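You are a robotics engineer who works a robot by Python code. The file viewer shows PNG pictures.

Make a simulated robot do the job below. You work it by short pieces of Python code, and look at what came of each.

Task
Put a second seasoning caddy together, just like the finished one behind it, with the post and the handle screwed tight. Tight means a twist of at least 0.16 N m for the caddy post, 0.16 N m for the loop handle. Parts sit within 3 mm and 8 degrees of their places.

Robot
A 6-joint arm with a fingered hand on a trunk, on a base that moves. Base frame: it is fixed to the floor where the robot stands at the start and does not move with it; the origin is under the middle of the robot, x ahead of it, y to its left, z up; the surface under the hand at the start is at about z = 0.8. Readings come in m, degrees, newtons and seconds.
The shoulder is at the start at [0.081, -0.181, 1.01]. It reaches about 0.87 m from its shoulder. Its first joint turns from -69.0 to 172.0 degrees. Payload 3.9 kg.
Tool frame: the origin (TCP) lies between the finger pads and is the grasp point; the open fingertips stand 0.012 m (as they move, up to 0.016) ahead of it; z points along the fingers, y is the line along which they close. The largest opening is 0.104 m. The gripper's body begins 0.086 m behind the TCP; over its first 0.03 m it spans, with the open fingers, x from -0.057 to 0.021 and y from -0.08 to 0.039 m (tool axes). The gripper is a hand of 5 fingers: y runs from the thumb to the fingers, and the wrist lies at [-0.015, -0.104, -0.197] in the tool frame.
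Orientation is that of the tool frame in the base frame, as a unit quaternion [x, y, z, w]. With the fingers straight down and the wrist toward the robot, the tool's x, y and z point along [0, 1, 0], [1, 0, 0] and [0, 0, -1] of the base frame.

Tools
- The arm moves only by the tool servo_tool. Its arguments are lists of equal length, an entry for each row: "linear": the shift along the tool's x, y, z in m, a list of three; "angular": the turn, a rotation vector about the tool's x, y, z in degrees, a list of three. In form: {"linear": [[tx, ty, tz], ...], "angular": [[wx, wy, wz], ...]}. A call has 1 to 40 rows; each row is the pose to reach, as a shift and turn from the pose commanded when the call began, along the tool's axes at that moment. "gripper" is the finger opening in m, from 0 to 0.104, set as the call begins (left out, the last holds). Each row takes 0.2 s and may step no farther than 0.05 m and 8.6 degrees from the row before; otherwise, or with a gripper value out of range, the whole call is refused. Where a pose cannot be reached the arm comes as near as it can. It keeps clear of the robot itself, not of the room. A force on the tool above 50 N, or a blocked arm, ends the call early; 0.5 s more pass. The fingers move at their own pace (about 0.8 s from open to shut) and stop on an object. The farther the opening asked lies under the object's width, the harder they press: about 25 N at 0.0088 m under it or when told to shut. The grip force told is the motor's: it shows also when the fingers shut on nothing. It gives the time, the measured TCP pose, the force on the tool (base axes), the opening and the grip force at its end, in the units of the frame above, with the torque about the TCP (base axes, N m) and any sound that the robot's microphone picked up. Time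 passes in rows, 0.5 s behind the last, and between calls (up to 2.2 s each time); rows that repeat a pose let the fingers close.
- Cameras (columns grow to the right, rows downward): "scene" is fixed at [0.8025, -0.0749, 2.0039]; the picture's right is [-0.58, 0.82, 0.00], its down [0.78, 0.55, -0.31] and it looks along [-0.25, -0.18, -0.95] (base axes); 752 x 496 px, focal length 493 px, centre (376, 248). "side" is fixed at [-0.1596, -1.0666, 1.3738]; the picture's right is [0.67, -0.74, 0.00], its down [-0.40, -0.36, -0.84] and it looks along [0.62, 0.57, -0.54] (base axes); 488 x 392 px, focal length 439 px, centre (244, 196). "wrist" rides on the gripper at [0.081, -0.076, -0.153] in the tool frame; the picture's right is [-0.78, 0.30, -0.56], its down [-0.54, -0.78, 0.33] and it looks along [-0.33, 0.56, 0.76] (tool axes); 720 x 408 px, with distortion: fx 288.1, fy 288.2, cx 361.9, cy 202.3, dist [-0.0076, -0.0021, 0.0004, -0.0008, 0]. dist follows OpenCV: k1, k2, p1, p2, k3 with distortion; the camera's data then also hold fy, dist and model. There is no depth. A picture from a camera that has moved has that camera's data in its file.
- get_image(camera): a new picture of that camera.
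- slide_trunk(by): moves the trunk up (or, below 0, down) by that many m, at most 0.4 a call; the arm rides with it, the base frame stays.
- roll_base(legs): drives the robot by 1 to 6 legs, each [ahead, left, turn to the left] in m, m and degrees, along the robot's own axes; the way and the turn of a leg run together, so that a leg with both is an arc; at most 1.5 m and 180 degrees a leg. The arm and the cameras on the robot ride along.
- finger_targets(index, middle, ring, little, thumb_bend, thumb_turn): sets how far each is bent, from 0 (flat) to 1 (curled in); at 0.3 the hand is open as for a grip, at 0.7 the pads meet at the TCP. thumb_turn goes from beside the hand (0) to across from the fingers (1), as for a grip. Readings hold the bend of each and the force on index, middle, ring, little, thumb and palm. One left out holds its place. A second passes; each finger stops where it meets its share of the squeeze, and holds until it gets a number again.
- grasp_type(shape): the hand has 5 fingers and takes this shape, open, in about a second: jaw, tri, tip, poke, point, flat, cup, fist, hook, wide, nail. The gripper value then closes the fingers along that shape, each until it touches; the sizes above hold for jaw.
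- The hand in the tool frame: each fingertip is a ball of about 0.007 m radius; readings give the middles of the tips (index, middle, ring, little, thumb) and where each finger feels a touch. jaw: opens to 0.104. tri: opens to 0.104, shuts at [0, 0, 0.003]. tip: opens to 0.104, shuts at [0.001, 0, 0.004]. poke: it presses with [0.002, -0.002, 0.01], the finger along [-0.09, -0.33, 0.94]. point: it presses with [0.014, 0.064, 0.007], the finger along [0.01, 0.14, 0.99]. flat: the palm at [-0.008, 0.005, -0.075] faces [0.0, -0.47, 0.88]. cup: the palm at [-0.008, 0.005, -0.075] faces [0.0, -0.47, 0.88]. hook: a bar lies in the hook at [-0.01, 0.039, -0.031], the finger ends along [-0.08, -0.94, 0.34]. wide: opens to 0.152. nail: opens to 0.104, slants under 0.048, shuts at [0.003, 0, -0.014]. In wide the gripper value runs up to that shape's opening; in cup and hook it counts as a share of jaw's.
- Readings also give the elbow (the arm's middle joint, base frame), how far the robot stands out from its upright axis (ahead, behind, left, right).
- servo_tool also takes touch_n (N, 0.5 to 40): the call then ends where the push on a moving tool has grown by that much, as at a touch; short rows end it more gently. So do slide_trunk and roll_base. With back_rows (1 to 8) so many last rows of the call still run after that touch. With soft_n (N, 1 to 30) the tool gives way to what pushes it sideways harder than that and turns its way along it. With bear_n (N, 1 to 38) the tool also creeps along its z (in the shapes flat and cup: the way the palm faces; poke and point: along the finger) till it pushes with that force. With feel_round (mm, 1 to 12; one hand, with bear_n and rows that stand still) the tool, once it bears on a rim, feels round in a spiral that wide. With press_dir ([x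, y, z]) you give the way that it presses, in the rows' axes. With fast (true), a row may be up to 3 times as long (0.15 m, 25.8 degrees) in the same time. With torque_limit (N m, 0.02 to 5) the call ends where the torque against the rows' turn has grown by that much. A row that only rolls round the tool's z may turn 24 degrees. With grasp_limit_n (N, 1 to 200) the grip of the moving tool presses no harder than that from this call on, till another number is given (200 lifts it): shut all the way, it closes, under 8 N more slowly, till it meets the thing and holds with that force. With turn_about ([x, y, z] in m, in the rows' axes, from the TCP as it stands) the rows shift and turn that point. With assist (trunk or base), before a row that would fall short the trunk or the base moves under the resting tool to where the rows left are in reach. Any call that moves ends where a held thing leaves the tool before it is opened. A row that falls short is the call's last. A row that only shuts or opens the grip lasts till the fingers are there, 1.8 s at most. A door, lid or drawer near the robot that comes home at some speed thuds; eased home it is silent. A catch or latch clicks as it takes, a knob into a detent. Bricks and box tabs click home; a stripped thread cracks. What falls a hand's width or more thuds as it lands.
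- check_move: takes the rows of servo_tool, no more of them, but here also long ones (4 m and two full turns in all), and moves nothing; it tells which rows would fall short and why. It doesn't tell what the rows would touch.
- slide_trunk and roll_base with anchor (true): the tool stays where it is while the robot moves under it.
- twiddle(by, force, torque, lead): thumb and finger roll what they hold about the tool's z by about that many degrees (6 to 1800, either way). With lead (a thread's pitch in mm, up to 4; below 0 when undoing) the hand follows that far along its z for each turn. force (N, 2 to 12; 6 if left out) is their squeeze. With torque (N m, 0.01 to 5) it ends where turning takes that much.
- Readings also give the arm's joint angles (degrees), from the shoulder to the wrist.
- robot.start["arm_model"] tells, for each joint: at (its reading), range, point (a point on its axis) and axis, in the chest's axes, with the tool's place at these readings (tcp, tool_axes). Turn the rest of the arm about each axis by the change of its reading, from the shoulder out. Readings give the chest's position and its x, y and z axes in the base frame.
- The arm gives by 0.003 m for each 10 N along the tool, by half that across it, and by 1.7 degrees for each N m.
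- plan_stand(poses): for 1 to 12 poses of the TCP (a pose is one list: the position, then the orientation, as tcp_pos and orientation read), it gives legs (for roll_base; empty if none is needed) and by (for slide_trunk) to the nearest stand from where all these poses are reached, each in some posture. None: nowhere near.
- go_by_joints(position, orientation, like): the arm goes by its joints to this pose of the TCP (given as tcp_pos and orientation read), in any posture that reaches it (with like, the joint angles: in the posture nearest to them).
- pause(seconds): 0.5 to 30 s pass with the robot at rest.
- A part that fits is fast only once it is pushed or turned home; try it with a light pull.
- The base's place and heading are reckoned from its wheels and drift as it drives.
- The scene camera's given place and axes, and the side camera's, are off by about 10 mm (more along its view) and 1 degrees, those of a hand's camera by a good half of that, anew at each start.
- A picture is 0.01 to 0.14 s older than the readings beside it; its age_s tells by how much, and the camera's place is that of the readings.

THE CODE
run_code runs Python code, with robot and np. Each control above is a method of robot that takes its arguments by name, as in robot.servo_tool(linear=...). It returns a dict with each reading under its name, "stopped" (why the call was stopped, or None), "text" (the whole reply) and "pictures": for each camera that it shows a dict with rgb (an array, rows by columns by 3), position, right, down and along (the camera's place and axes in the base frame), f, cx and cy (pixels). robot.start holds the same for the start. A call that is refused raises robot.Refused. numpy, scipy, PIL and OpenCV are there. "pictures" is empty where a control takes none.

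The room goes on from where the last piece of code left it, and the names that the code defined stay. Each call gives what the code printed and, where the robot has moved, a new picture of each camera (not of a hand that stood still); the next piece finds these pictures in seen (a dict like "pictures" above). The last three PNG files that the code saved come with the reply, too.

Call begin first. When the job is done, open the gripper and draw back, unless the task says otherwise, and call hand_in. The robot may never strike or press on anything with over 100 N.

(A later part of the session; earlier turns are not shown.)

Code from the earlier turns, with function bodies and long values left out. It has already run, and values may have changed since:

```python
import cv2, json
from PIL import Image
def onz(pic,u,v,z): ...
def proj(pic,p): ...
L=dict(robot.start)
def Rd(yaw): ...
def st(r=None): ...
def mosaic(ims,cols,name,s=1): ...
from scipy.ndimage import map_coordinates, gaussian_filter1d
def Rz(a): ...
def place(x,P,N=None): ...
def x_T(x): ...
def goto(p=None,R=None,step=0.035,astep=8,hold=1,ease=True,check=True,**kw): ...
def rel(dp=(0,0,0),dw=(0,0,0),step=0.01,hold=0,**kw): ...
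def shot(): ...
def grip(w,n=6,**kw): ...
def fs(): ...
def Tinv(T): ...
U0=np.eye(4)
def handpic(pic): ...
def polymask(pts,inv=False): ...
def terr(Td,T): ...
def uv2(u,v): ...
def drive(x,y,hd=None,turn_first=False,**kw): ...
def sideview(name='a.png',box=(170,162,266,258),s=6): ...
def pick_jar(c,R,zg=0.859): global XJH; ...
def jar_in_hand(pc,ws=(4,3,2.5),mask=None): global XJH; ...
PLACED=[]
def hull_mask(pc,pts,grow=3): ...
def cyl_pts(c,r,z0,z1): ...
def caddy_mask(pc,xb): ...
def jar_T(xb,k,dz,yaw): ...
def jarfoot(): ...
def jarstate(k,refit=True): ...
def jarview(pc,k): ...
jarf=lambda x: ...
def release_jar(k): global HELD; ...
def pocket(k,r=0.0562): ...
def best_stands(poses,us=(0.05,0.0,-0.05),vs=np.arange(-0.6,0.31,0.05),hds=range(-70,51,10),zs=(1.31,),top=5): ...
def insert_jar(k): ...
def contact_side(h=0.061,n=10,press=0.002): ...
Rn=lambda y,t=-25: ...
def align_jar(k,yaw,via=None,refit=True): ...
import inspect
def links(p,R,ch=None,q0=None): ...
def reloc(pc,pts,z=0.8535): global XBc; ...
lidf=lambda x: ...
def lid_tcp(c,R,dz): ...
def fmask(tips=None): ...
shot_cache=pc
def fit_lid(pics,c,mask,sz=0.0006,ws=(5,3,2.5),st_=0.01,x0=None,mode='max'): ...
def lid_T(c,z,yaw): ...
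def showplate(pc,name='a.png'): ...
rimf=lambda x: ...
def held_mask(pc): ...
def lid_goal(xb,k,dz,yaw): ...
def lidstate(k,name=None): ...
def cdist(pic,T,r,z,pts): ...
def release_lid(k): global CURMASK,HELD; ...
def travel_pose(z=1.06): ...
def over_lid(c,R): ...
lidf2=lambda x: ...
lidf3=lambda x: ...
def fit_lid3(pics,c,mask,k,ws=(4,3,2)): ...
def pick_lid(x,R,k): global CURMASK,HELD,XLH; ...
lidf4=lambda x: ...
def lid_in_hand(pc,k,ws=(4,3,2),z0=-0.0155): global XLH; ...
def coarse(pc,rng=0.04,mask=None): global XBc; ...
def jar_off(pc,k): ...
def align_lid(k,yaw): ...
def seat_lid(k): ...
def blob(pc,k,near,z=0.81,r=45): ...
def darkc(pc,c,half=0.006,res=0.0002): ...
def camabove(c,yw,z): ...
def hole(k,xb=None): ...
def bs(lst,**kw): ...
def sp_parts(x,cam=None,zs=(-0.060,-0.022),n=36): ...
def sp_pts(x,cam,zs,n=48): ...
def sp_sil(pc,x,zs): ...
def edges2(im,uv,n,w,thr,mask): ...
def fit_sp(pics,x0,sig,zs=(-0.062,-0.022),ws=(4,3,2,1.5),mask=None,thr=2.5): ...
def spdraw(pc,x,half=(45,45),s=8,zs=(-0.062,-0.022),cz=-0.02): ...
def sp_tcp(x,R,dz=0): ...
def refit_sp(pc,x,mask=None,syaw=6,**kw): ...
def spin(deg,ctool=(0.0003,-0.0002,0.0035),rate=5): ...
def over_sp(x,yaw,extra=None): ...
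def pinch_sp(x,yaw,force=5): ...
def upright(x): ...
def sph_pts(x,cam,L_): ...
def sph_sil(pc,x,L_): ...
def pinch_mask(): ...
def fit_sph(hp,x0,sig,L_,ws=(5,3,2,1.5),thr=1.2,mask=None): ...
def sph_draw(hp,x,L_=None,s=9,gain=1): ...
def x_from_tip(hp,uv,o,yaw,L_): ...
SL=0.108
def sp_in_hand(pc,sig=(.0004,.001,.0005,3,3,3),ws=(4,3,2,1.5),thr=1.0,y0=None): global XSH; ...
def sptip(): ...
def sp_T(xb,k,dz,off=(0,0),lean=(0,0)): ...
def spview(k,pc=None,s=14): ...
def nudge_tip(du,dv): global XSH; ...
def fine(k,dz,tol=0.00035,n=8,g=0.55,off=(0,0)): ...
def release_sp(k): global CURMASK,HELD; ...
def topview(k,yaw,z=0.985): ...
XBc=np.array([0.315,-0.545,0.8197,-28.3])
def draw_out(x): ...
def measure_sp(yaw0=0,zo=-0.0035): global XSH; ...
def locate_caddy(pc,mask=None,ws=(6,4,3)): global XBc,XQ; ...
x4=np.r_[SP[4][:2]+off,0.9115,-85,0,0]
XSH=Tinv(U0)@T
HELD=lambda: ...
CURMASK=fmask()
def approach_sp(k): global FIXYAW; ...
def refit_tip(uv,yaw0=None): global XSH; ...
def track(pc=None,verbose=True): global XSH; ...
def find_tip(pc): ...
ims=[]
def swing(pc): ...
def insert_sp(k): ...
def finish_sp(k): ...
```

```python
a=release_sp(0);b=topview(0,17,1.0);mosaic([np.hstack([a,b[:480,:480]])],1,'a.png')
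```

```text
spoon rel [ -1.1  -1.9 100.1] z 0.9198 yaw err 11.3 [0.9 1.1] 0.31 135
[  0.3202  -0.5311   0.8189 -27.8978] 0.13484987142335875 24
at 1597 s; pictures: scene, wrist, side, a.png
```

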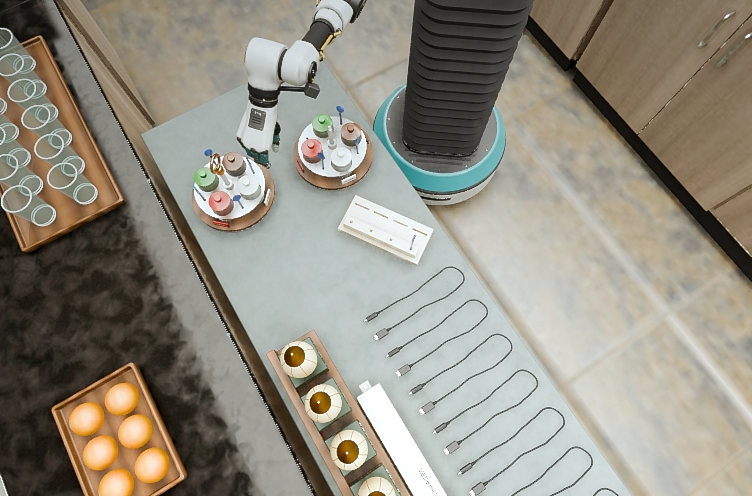

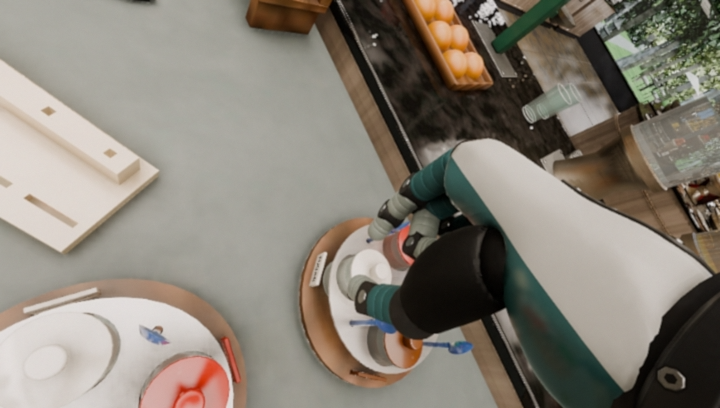

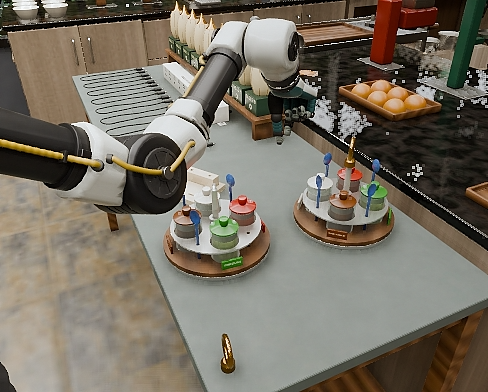

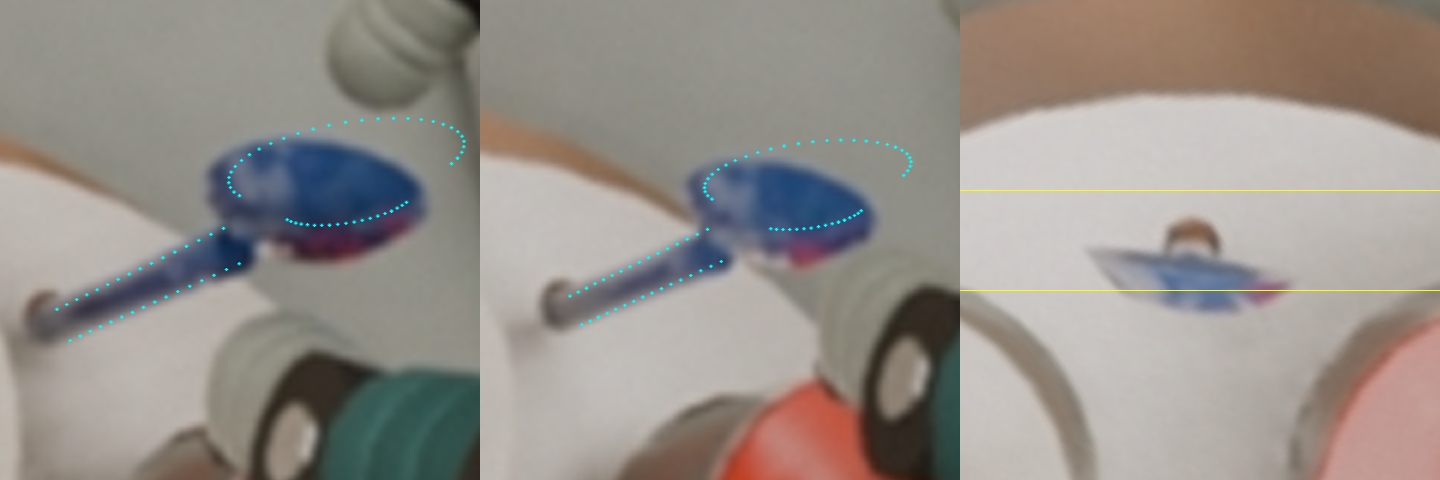

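```python
h=hole(0);rad=np.array([np.cos(np.radians(17)),np.sin(np.radians(17))])
x0_=np.r_[h[:2]-0.0048*rad,0.9175,187,np.degrees(0.0048*rad[1]/0.1),-np.degrees(0.0048*rad[0]/0.1)]
R=Rd(7);goto(sp_tcp(x0_,R,0.08),R,step=0.02);goto(sp_tcp(x0_,R,0.03),R,step=0.01,touch_n=1.5);pa=shot();goto(sp_tcp(x0_,R,0.0),R,step=0.005,touch_n=1.5);pb=shot()
x,m,n=fit_sp([pa,pb],x0_,[.003,.003,.0005,6,1.5,1.5],mask=fmask(),zs=(-0.056,-0.022));xb,_,_=locate_caddy(pb,CURMASK);h=hole(0)
print(x,m,n,(x[:2]-h[:2])*1000,(sp_tcp(x,R)-pb['T'][:3,3])*1000);mosaic([spdraw(p,x,(45,45),6) for p in(pa,pb)],2,'a.png')
```

```text
[  0.3824  -0.5108   0.9175 190.2979  -0.3186  -3.7532] 0.22 153 [-6.0258  0.3988] [-0.7706  0.048  -0.136 ]
at 1604 s; pictures: scene, wrist, side, a.png
```

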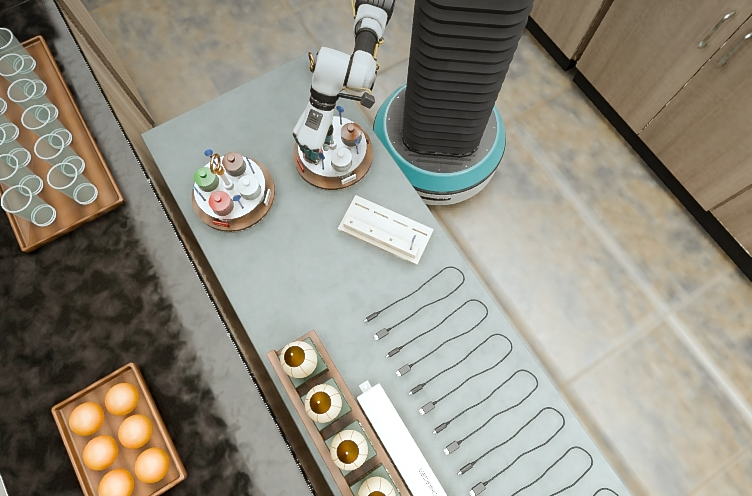

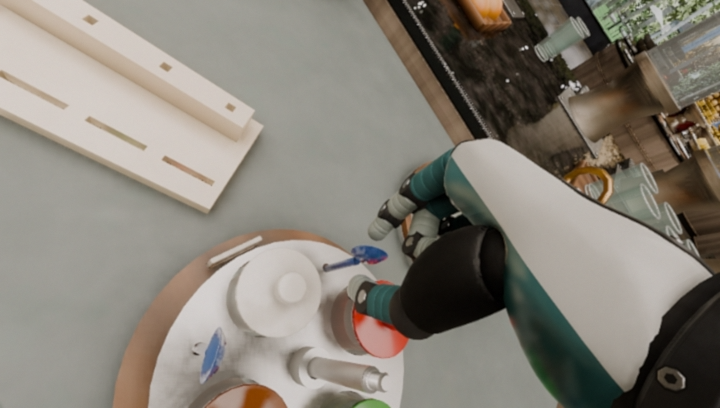

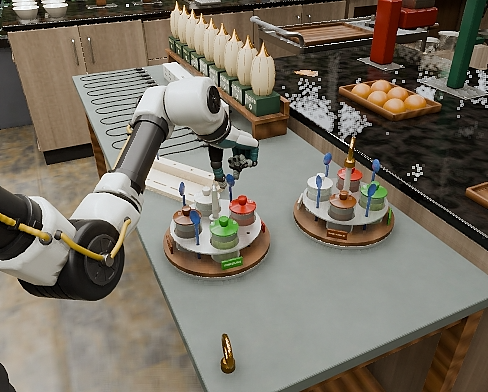

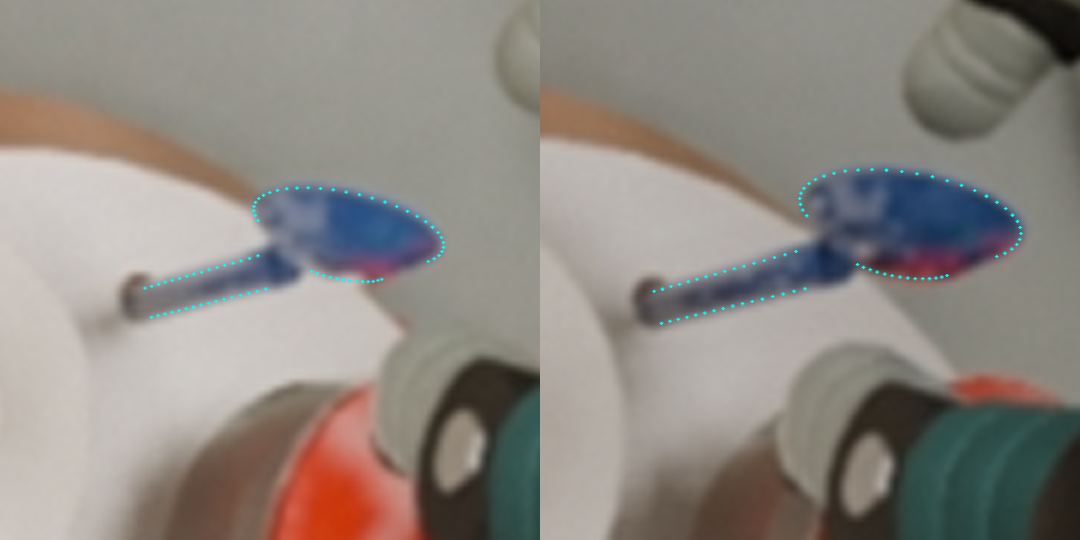

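```python
grip(0.014,n=4);grip(0.0,n=9,grasp_limit_n=4);fs()
spin(10,rate=2);rel(np.r_[(h[:2]-x[:2]),0.002],step=0.001,hold=2);fs()
def held_in_hole(k,x0yaw=None):
    pc=shot();xb,_,_=locate_caddy(pc,CURMASK);h=place(XQ,(Rz(45+90*k)@[0.071,0,0])[None])[0];o=(pc['T']@[0.0005,-0.0005,0.0035,1])[:3];ax=(o-h)/np.linalg.norm(o-h)
    x0=np.r_[o,xb[3]+45+90*k+180,-np.degrees(ax[1]),np.degrees(ax[0])]
    x,m,n=fit_sp([pc],x0,[.001,.001,.0005,4,1,1],mask=pinch_mask(),zs=(-0.056,-0.022),ws=(3,2,1.5));print('bowl-hole',((x[:2]-h[:2])*1000).round(2),'z %.4f'%x[2],x[3:].round(1),m,n)
    return x,h,spdraw(pc,x,(45,45),7)
x,h,a=held_in_hole(0);Image.fromarray(a).save('a.png')
```

```text
w 0.0 g 4.3 ff [7.2, 0.1, 0.0, 0.0, 4.7, 0.0] tips [[1.7, 3.7, 4.0], [-9.2, -2.9, -54.3], [0.6, -11.1, 2.5]] F [2.7, 0.8, 0.3] M [0.03, 0.0, 0.02]
w 0.0 g 4.1 ff [5.2, 0.0, 0.1, 0.0, 5.1, 0.1] tips [[2.4, 3.9, 4.1], [-9.2, -2.9, -54.3], [0.6, -11.1, 2.5]] F [-0.7, 0.1, 0.1] M [0.04, -0.01, 0.01]
bowl-hole [ 1.46 -1.8 ] z 0.9199 [203.3   0.4   1.2] 0.29 52
at 1611 s; pictures: scene, wrist, side, a.png
```

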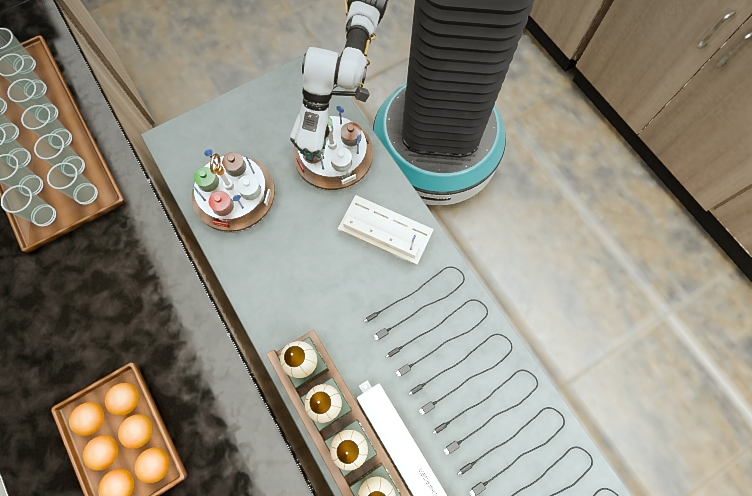

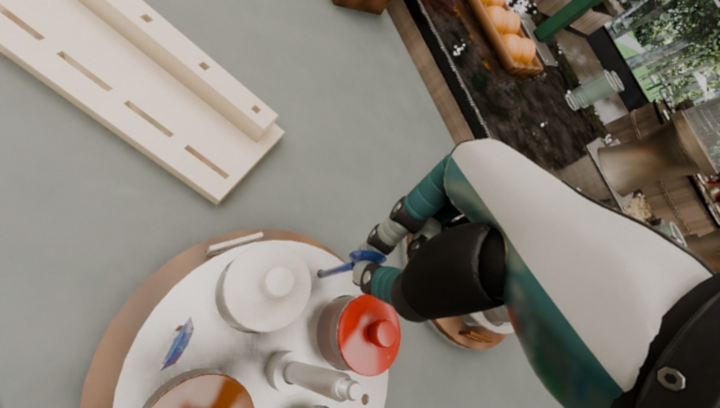

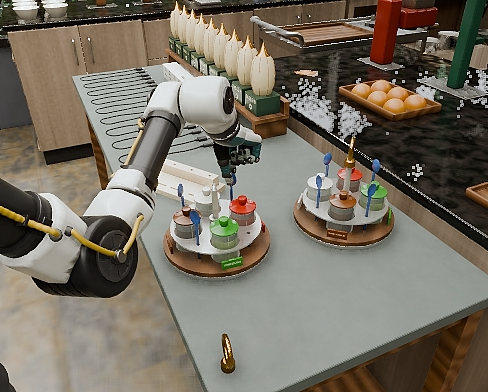

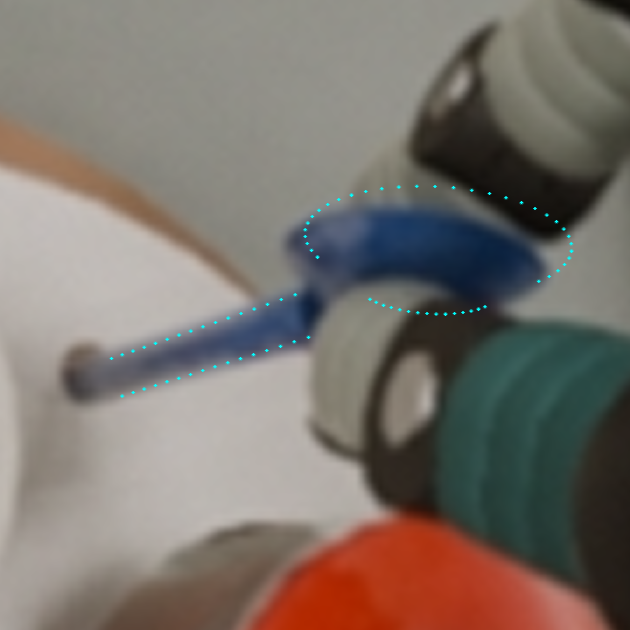

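```python
def held_in_hole(k):
    pc=shot();xb,_,_=locate_caddy(pc,CURMASK);h=place(XQ,(Rz(45+90*k)@[0.071,0,0])[None])[0];t=np.array(L['fingertips']);mid=(t[0]+t[4])/2
    o=(pc['T']@np.r_[mid,1])[:3];ax=(o-h)/np.linalg.norm(o-h)
    x0=np.r_[o,xb[3]+45+90*k+180,-np.degrees(ax[1]),np.degrees(ax[0])];mk=pinch_mask();mk[240:262,345:385]=False
    x,m,n=fit_sp([pc],x0,[.001,.001,.0007,4,1,1],mask=mk|polymask([(353,270),(356,262),(362,260),(372,260),(385,263),(400,265),(400,310),(353,290)]),zs=(-0.056,-0.022),ws=(4,3,2,1.5));print('bowl-hole',((x[:2]-h[:2])*1000).round(2),'z %.4f'%x[2],x[3:].round(1),m,n,'plate',XQ)
    return x,h,spdraw(pc,x,(45,45),7)
x,h,a=held_in_hole(0);Image.fromarray(a).save('a.png');sideview('b.png',(160,150,280,280),6)
```

```text
bowl-hole [-1.39 -0.95] z 0.9200 [204.6  -0.2  -1.7] 0.23 62 plate [  0.32    -0.5326   0.8542 -27.9478]
at 1611 s; pictures: a.png, b.png
```

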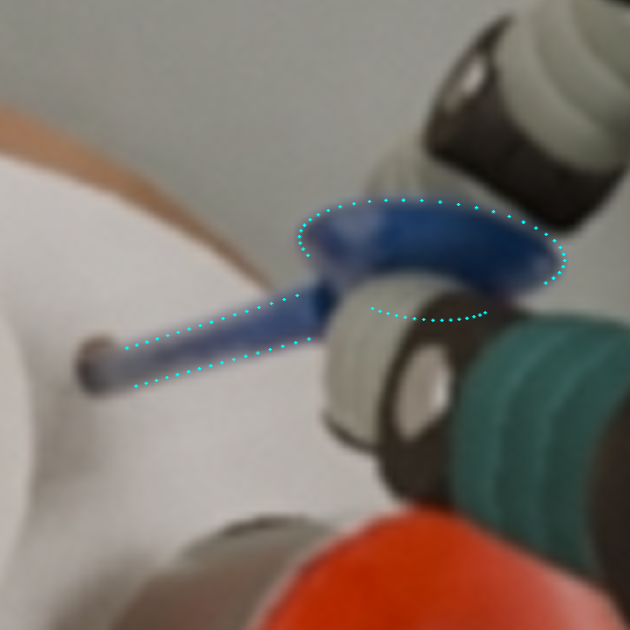

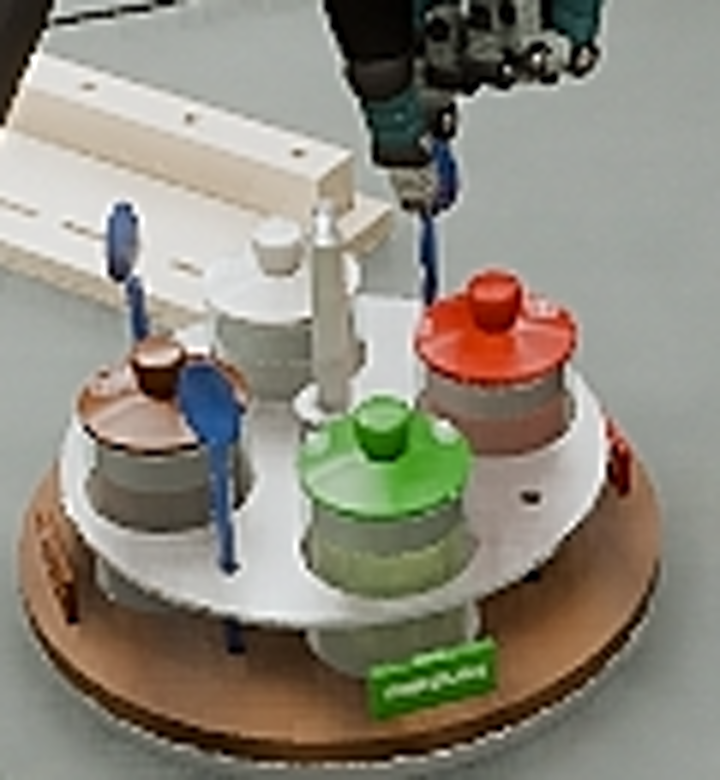

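```python
spin(-3,ctool=(0.0015,-0.0036,0.0035),rate=1.5)
for i in range(4):
    x,h,a=held_in_hole(0);e=h[:2]-x[:2]
    if np.linalg.norm(e)<0.0006:break
    rel(np.r_[e*0.6,0],hold=2)
r=rel([0,0,-0.003],step=0.0005,touch_n=0.7);x,h,a=held_in_hole(0);fs()
def soft_release(k):
    global HELD,CURMASK
    grip(0.0,n=4,grasp_limit_n=1);fs();grip(0.006,n=4);grip(0.024,n=4);HELD=None;CURMASK=fmask();p1_=shot();rel([0,0,0.03],step=0.005,touch_n=1.5);p2_=shot();rel([0,0,0.04],step=0.012)
    locate_caddy(p2_,CURMASK);h=hole(k);x,m,n=fit_sp([p1_,p2_],np.r_[h[:2],0.9175,XBc[3]+45+90*k+180,0,0],[.003,.003,.0007,10,2,2],mask=CURMASK,zs=(-0.058,-0.022),ws=(7,5,3,2,1.5))
    print('spoon rel',((x[:3]-h)*1000).round(1),'yaw err %.1f'%(x[3]-(XBc[3]+45+90*k+180)),x[4:].round(1),m,n)
    return np.hstack([spdraw(p,x,(40,40),6) for p in(p1_,p2_)])
a=soft_release(0);b=topview(0,17,1.0);mosaic([np.hstack([a,b[:480,:480]])],1,'a.png')
```

```text
bowl-hole [-2.15 -1.18] z 0.9199 [199.2   0.3  -2. ] 0.21 62 plate [  0.3191  -0.5318   0.8541 -27.9478]
bowl-hole [ 0.44 -0.5 ] z 0.9200 [201.4  -0.3  -0.5] 0.27 63 plate [  0.3198  -0.532    0.8538 -27.9478]
bowl-hole [-0.65  0.35] z 0.9206 [200.7  -0.8  -1.3] 0.27 62 plate [  0.319   -0.5323   0.8547 -27.9478]
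bowl-hole [-0.37  0.07] z 0.9206 [201.   -1.   -1.3] 0.27 61 plate [  0.3191  -0.5322   0.8546 -27.9478]
STOPPED: stopped in row 6: the force on the tool changed by as much as was asked; the commanded pose now lies on the row's line, as far along as the tool got
bowl-hole [-0.12 -0.66] z 0.9175 [200.8  -0.   -0.6] 0.2 63 plate [  0.3204  -0.5314   0.8542 -27.9478]
w 0.0 g 4.4 ff [5.5, 0.1, 0.0, 0.1, 5.6, 0.1] tips [[1.6, 5.2, 4.2], [-9.2, -2.9, -54.3], [0.1, -11.4, 4.5]] F [0.0, 1.2, 1.0] M [0.0, 0.03, 0.04]
w 0.0 g 1.4 ff [3.0, 0.0, 0.0, 0.1, 2.8, 0.0] tips [[2.0, 4.1, 3.7], [-8.8, -4.0, -49.7], [0.1, -12.6, 2.9]] F [-0.1, 0.5, 0.2] M [-0.02, -0.02, -0.02]
spoon rel [ 1.2  0.  97.9] yaw err 3.4 [-1.2 -1.2] 0.35 153
[  0.3208  -0.5319   0.8196 -27.8978] 0.10950534819247415 28
at 1630 s; pictures: scene, wrist, side, a.png
```

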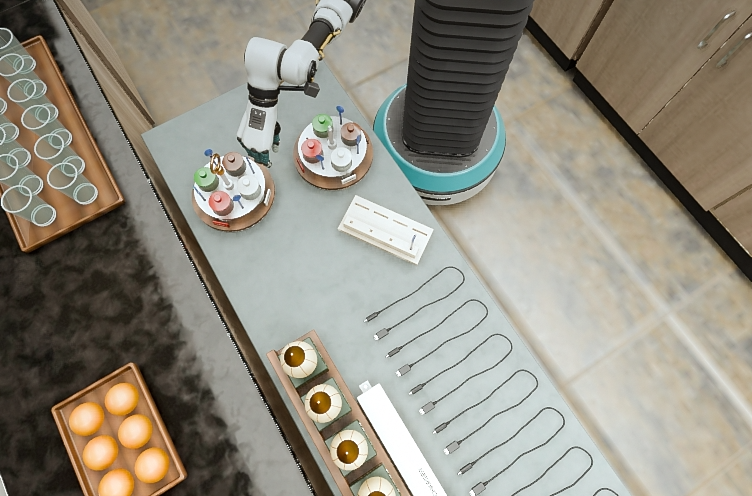

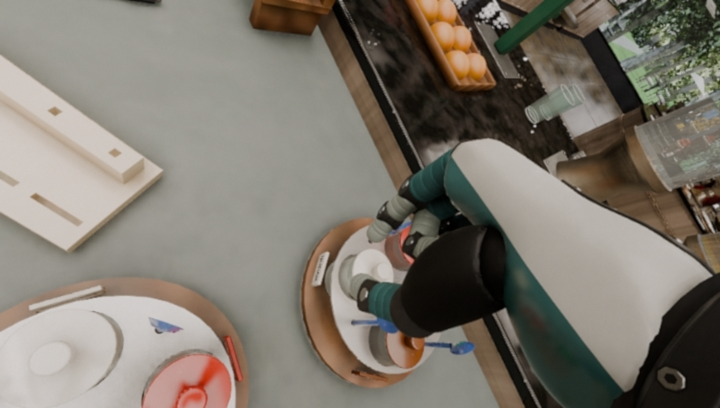

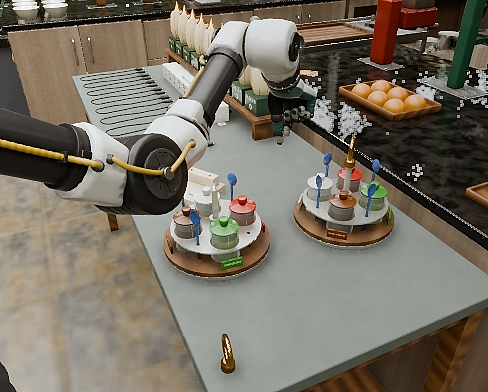

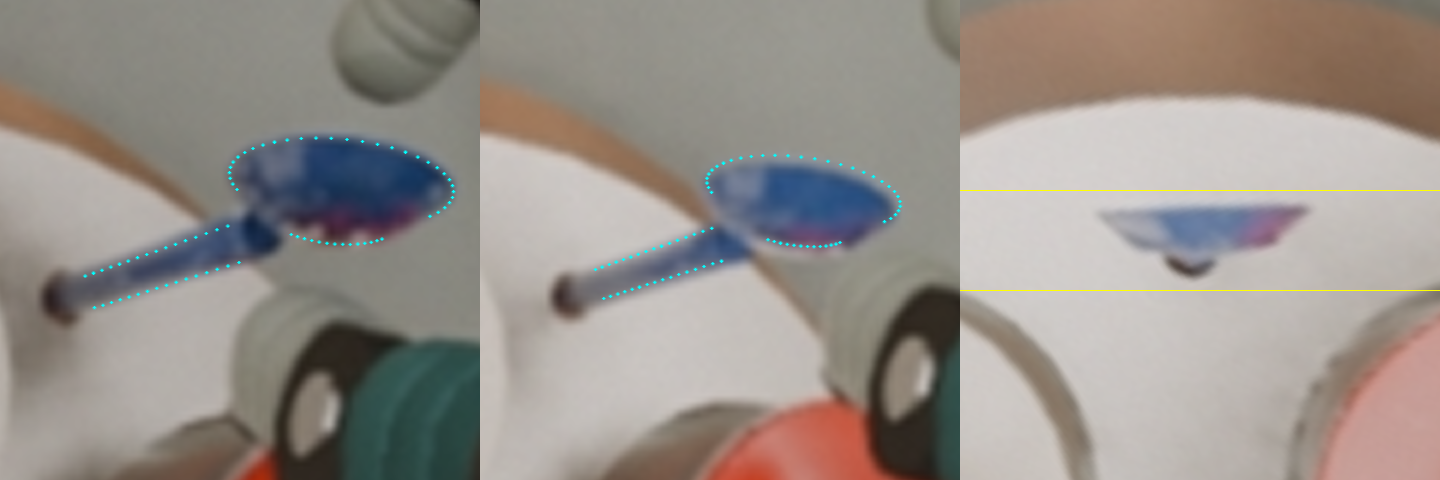

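```python
PLACED.append(((Rz(45)@[0.071,0,0])[:2],0.005,0.034,0.085));FIXYAW=None
travel_pose(1.07);drive(*uv2(0.03,-0.5),52);st()
grip(0.03,n=2)
goto(sp_tcp(x4,Rd(93),0.09),Rd(93),step=0.025,astep=6);st();print(L['elbow'],links(np.r_[x4[:2],0.915],Rd(93))[1][2:]);pc=shot();Image.fromarray(spdraw(pc,x4,(70,60),6)).save('a.png')
```

```text
odo [-0.1625, -0.4725, 51.7] uv [ 0.0316 -0.4987]
p [ 0.3778 -0.2671  1.0707] yaw 51.9 z [ 0.003  0.001 -1.   ] F [-0.4, 0.6, 0.2] M [0.01, -0.03, -0.03] w 0.0242 g 0.0 q [28.1, 17.1, 0.0, 117.1, 17.5, -106.4, 7.5]
p [ 0.427  -0.2     1.0044] yaw 92.9 z [ 0.002  0.    -1.   ] F [-0.2, 0.6, -0.9] M [0.0, 0.03, 0.01] w 0.0302 g 0.1 q [40.0, 19.5, 0.0, 83.5, 42.5, -94.4, -35.8]
[0.2093, -0.471, 1.0828] [[ 0.192 -0.479  1.064]
 [ 0.268 -0.412  1.07 ]
 [ 0.449 -0.304  1.112]
 [ 0.447 -0.271  1.068]]
at 1639 s; pictures: scene, wrist, side, a.png
```

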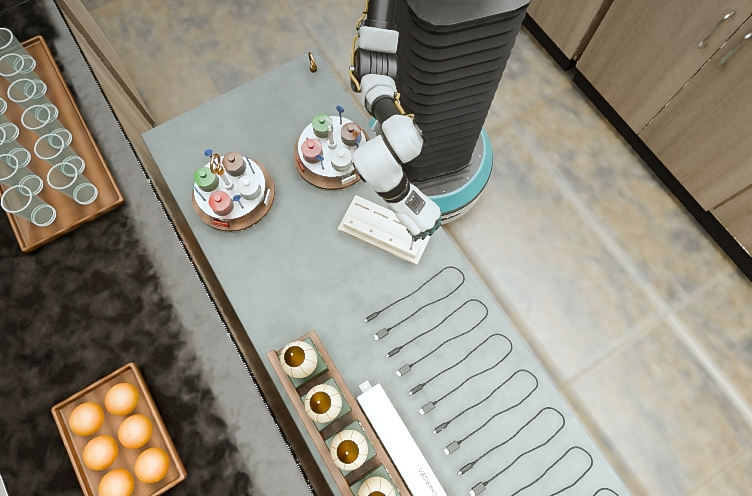

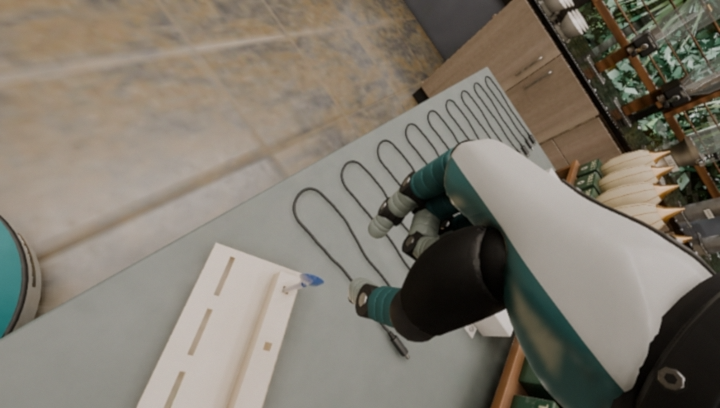

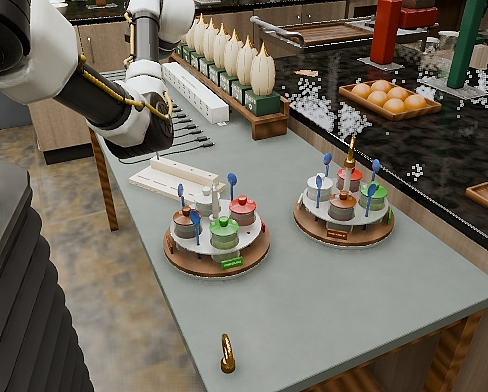

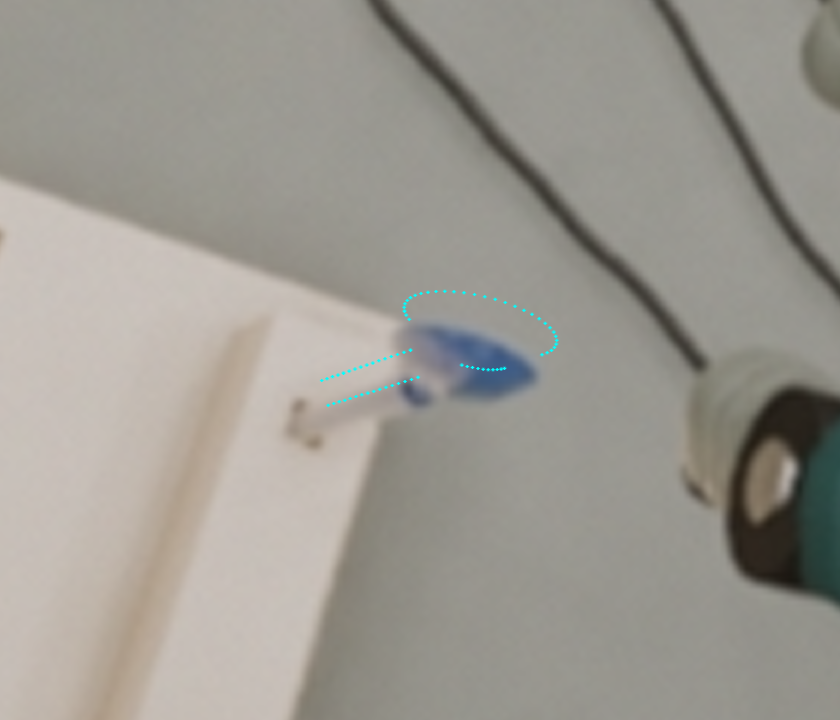

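```python
c=onz(pc,310.5,280,0.9115);print(c);x4[:2]=c[:2]+[0,-0.001];x4[3]=-88
x4,b=over_sp(x4,91);Image.fromarray(b).save('b.png')
x4,XS=pinch_sp(x4,90,force=9);print(L['elbow'])
draw_out(x4);st();Image.open('a.png').save('c.png')
goto([0.52,-0.33,0.99],Rd(75),step=0.015,hold=3);fs();measure_sp(180)
```

```text
[ 0.4281 -0.204   0.9115]
[  0.4283  -0.2049   0.9113 -85.21     2.735   -3.0502] 0.43 148
[  0.4288  -0.204    0.9113 -84.3152   3.3439  -3.8415] 0.3 76 [ 0.17 -0.98 -0.54]
[  0.4289  -0.2041   0.9112 -84.5052   3.9655  -4.7811] 0.29 75 [0.68 0.24 0.12]
w 0.001 g 9.1 ff [8.4, 0.1, 0.0, 0.1, 8.5, 0.1] tips [[0.9, 6.9, 4.4], [-8.7, -1.4, -58.8], [0.4, -7.1, 2.5]] F [-0.9, -0.6, 0.3] M [-0.02, -0.03, -0.04]
[0.1876, -0.4858, 1.0571]
shift [5.0969 4.2274 0.    ]
w 0.0003 g 8.6 ff [8.7, 0.0, 0.1, 0.0, 8.7, 0.0] tips [[0.9, 6.9, 4.4], [-8.7, -1.4, -58.8], [0.4, -7.1, 2.5]] F [-0.1, 0.3, 0.1] M [0.0, -0.03, 0.0]
p [ 0.4332 -0.1994  0.9893] yaw 89.7 z [ 0.002  0.002 -1.   ] F [0.0, -0.2, 0.2] M [-0.06, 0.04, -0.02] w 0.0003 g 9.2 q [38.8, 19.4, 0.0, 82.3, 40.9, -91.1, -34.4]
w 0.0011 g 9.1 ff [8.8, 0.0, 0.0, 0.1, 8.8, 0.0] tips [[0.9, 6.9, 4.4], [-8.7, -1.4, -58.8], [0.4, -7.1, 2.5]] F [0.8, 0.4, 0.0] M [0.0, 0.04, -0.01]
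tip px (np.float64(306.3), np.float64(281.2083333333333))
ym -0.4 spoon [-0.58 -0.27 -3.92] [187.7  -1.9   0.6] 0.11 (21, 31, 9) tip [  -1.69   -3.86 -111.85]
at 1658 s; pictures: scene, wrist, side, b.png, c.png, a.png
```

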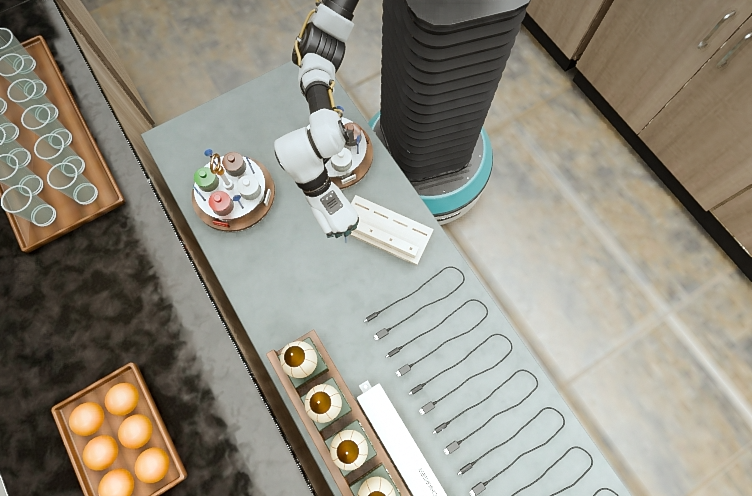

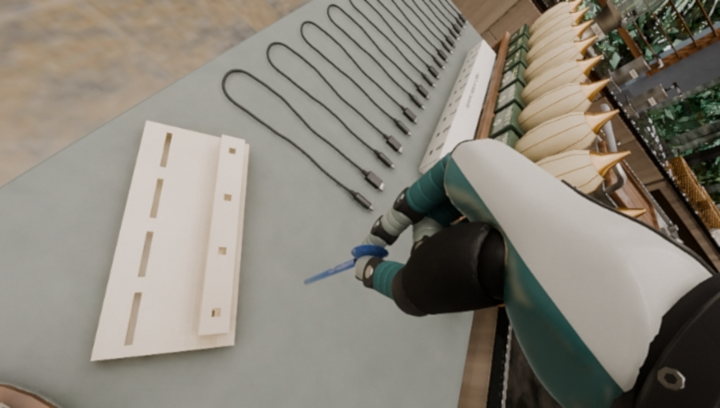

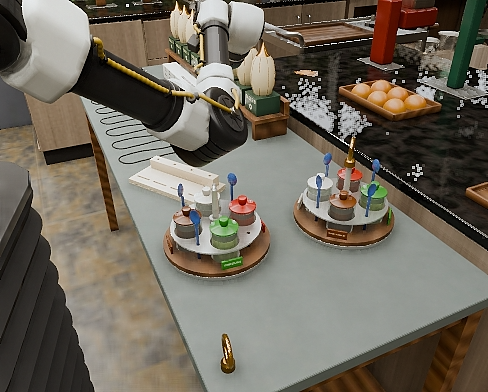

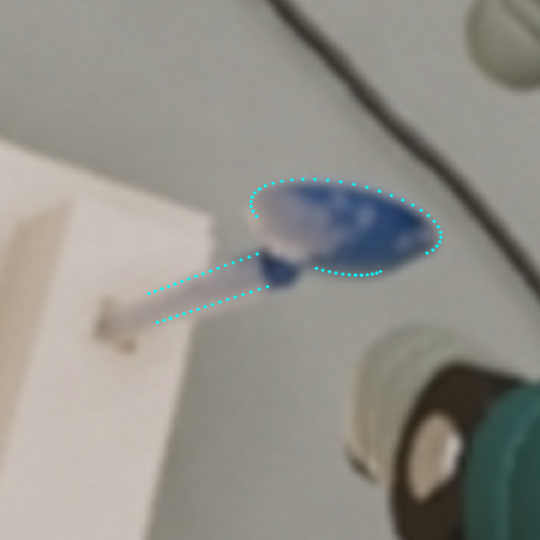

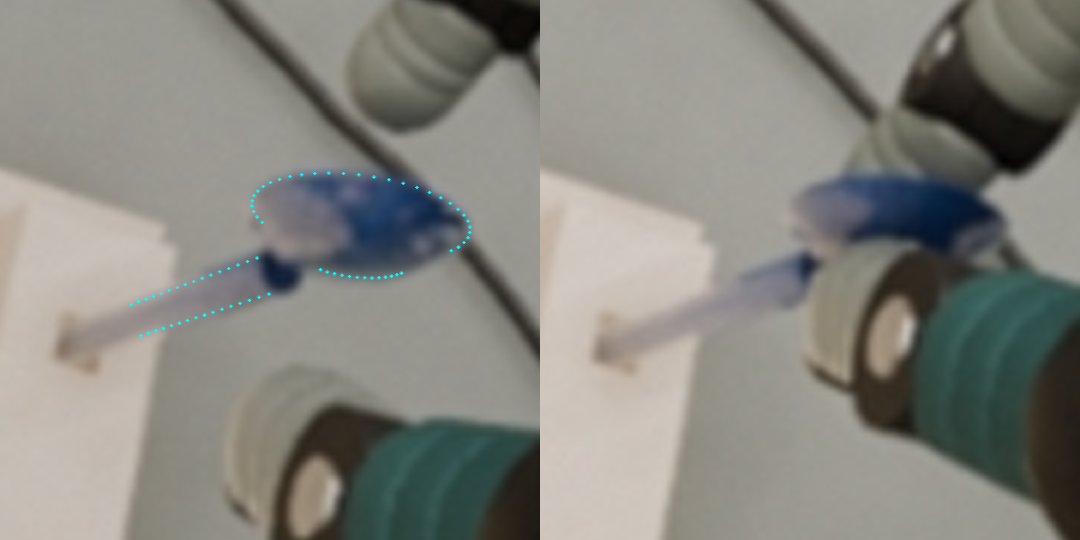

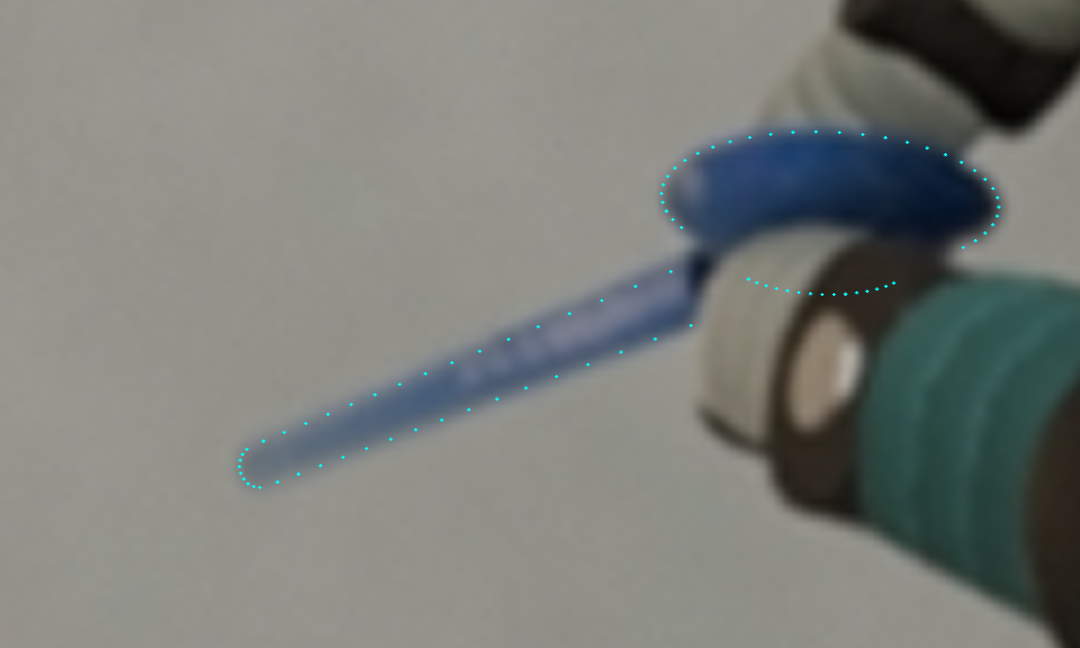

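```python
T=U0@XSH;T[:3,:3]=T[:3,:3]@Rz(-3.5);XSH=Tinv(U0)@T
exec(inspect.getsource(find_tip).replace('np.array([298.5,286.5])','TIPNOM'));TIPNOM=proj(handpic(shot_cache),(T@[0,0,-SL,1])[:3])[0];print(TIPNOM)
HELD=lambda:np.vstack([cyl_pts((0,0),.005,-SL-0.003,0),cyl_pts((0,0),.012,-0.016,0.016)])@XSH[:3,:3].T+XSH[:3,3]
CURMASK=fmask()
goto([0.47,-0.33,1.09],Rd(60),step=0.02)
travel_pose(1.09);drive(*uv2(0.04,0.08),-28,turn_first=True);st()
approach_sp(3)
```

```text
[305.7895 281.6984]
odo [0.0718, 0.0433, -28.8] uv [0.0496 0.0676]
p [ 0.3648 -0.4633  1.0918] yaw -28.4 z [-0.002 -0.001 -1.   ] F [0.2, 1.1, 0.1] M [-0.02, 0.06, 0.0] w 0.0024 g 9.2 q [31.3, 19.2, 0.0, 116.2, 20.4, -108.7, 8.6]
[ 38.  22.   0.  90.  -4. -99.  38.]
p [ 0.339  -0.6016  1.0761] yaw -77.2 z [ 0.032 -0.002 -0.999] F [-0.2, -0.7, -0.4] M [0.01, -0.03, -0.05] w 0.0008 g 9.0 q [38.5, 21.2, 0.0, 91.5, -5.3, -100.2, 37.8]
coarse -0.0115 -0.0175 2457.402
yaw (np.float32(119.854225), np.float64(-1.0))
(array([  0.3106,  -0.5493,   0.8209, -27.9525]), np.float64(0.08158733356681817), 60)
w 0.0008 g 8.7 ff [8.0, 0.0, 0.0, 0.1, 7.9, 0.0] tips [[0.5, 7.3, 3.8], [-8.7, -1.4, -58.8], [0.2, -8.2, 3.4]] F [-0.8, -0.2, -0.3] M [-0.01, 0.05, 0.03]
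 err mm [ 1.71 -0.19 -9.25] deg [-0.03 -0.02  0.05] fit 0.08 47
 err mm [ 0.64 -0.23 -0.13] deg [-0.01 -0.1   0.03] fit 0.07 36
tip-hole mm [-0.63  0.2  16.02] lean [ 0.1  -0.01] yaw err -0.0 F [0.0, -0.7, 0.2] 0.08 36
at 1678 s; pictures: scene, wrist, side, b.png, a.png
```

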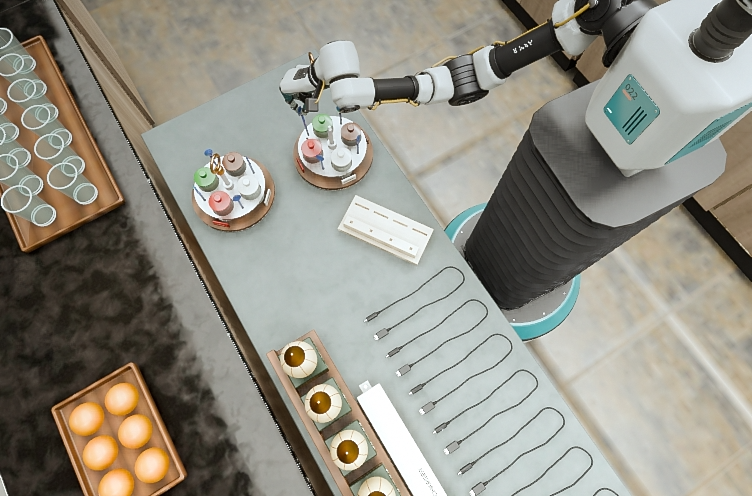

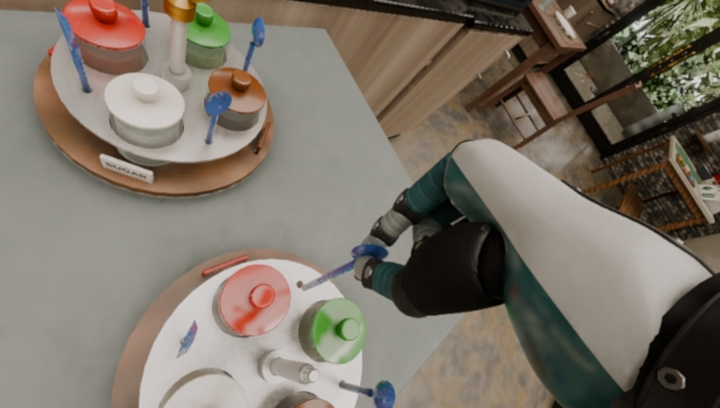

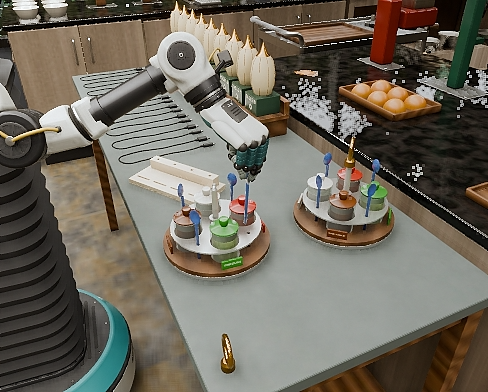

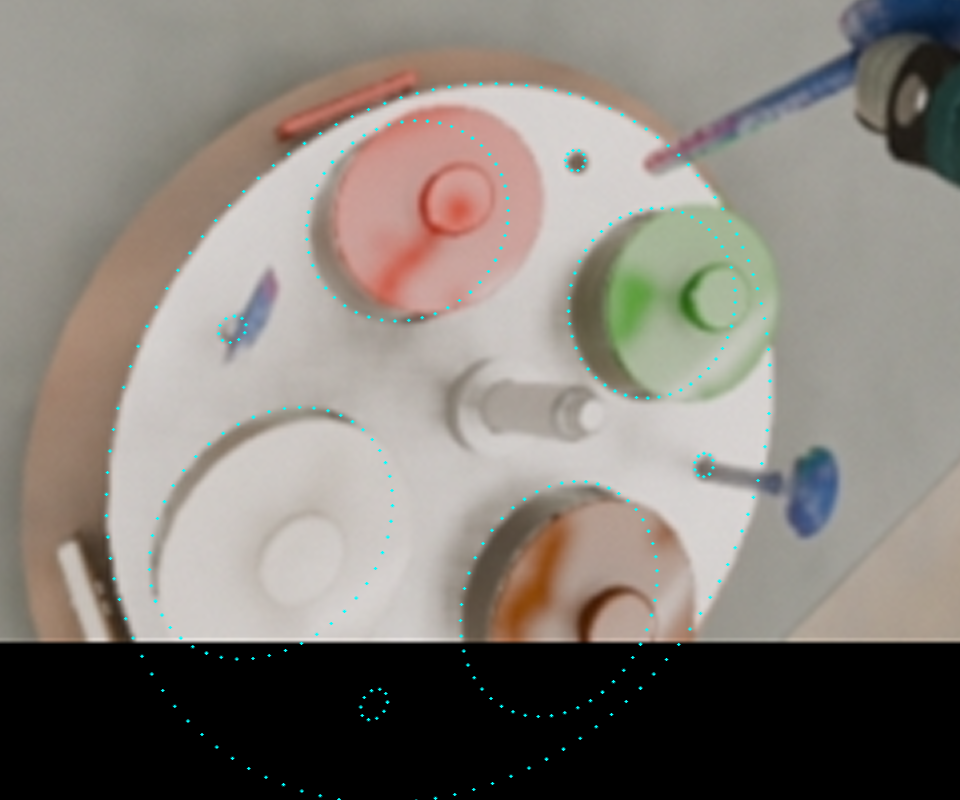

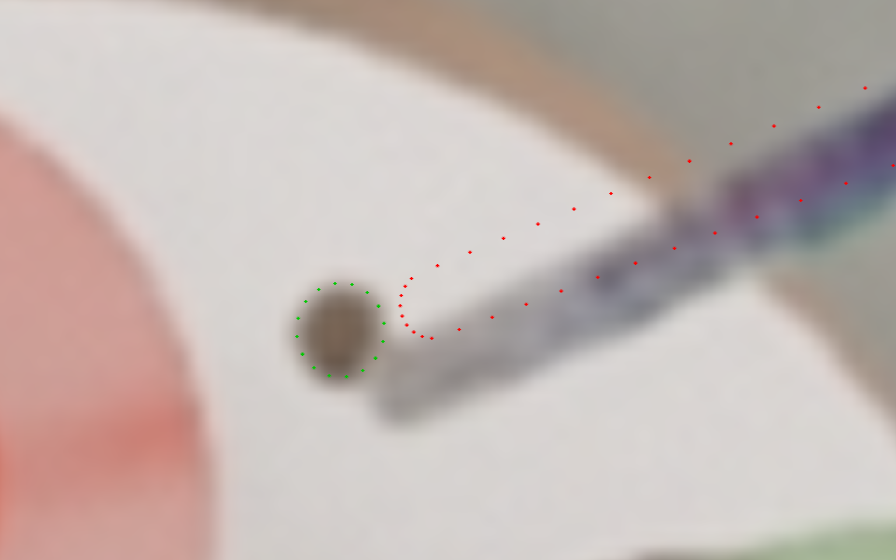

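```python
st(); fs()
TIPNOM=TIPNOM+np.array([-1.6,6.3])
def track(pc=None,verbose=True):
    global XSH,TIPNOM
    pc=pc or shot();hp=handpic(pc);T=U0@XSH;uv=find_tip(pc);yw=np.degrees(np.arctan2(T[1,0],T[0,0]))
    x0=x_from_tip(hp,uv,T[:3,3],yw,SL);x,m,k=fit_sph(hp,x0,[.0003,.0006,.0002,0.05,2,2],SL,ws=(2,1.5));XSH=Tinv(U0)@x_T(x)
    if verbose:print('uv',uv.round(1),'spoon',(x[:3]*1000).round(2),x[3:].round(1),m,k,'tip',((x_T(x)@[0,0,-SL,1])[:3]*1000).round(2))
    return pc,sph_draw(hp,x,s=4)
rel([0,0,0.005],step=0.003,hold=2)
ims=[]
for i in range(6):
    pc,a=track();ims.append(a);xb,m,n=locate_caddy(pc,CURMASK);Td=sp_T(xb,3,0.020);dp,dw=terr(Td,pc['T']);e=(Td@np.r_[sptip(),1]-pc['T']@np.r_[sptip(),1])[:3];print('  e',(e*1000).round(2),dw.round(1),round(m,2),n)
    if np.linalg.norm(dw)>1:rel(dp,dw,step=0.006,hold=2)
    else:rel(e*0.6,hold=2)
mosaic(ims,3,'a.png');e,b=spview(3);Image.fromarray(b).save('b.png')
```

```text
p [ 0.3317 -0.6186  0.982 ] yaw -77.2 z [ 0.032 -0.002 -0.999] F [0.0, -0.7, 0.2] M [0.03, 0.01, -0.02] w 0.0011 g 9.5 q [30.1, 22.2, 0.0, 85.1, -4.0, -86.3, 41.9]
w 0.0011 g 9.5 ff [8.1, 0.0, 0.0, 0.1, 8.1, 0.0] tips [[0.5, 6.2, 4.4], [-8.7, -1.4, -58.8], [0.2, -8.2, 3.4]] F [0.0, -0.7, 0.2] M [0.03, 0.01, -0.02]
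uv [305.  289.5] spoon [-0.57 -0.03 -3.93] [-175.8   -2.2    3.7] 0.31 (22, 31, 8) tip [  -7.55   -4.19 -111.63]
  e [ 1.24 -4.95 -1.15] [-3.  -1.1 -0. ] 0.09 36
uv [304.4 288.4] spoon [-0.59  0.05 -3.94] [-175.9   -2.2    3.6] 0.32 (22, 31, 9) tip [  -7.44   -4.   -111.65]
  e [-0.09 -1.56 -0.13] [-0.3  0.3  0. ] 0.1 34
uv [304.3 288.3] spoon [-0.6   0.08 -3.95] [-175.9   -2.2    3.7] 0.3 (22, 31, 9) tip [  -7.53   -3.99 -111.65]
  e [ 0.19 -0.93  0.3 ] [-0.3  0.3  0.1] 0.09 36
uv [304.6 289.1] spoon [-0.59 -0.03 -3.94] [-176.    -2.4    3.8] 0.25 (23, 31, 9) tip [  -7.71   -4.49 -111.61]
  e [ 0.97 -0.34 -0.79] [-0.3  0.   0.2] 0.09 37
uv [304.8 289.2] spoon [-0.6  -0.05 -3.94] [-176.1   -2.4    3.8] 0.32 (23, 31, 9) tip [  -7.72   -4.58 -111.61]
  e [ 0.37 -0.18  0.26] [-0.3  0.   0.3] 0.09 36
uv [304.6 288.8] spoon [-0.52 -0.01 -3.92] [-176.2   -2.4    3.8] 0.27 (22, 31, 9) tip [  -7.7    -4.56 -111.59]
  e [-0.33 -0.22 -0.11] [-0.3  0.   0.3] 0.08 35
tip-hole mm [ 0.16 -0.42 19.75] lean [ 0.   -0.39] yaw err -0.3 F [0.0, -0.1, -0.9] 0.09 37
at 1684 s; pictures: scene, wrist, side, a.png, b.png
```

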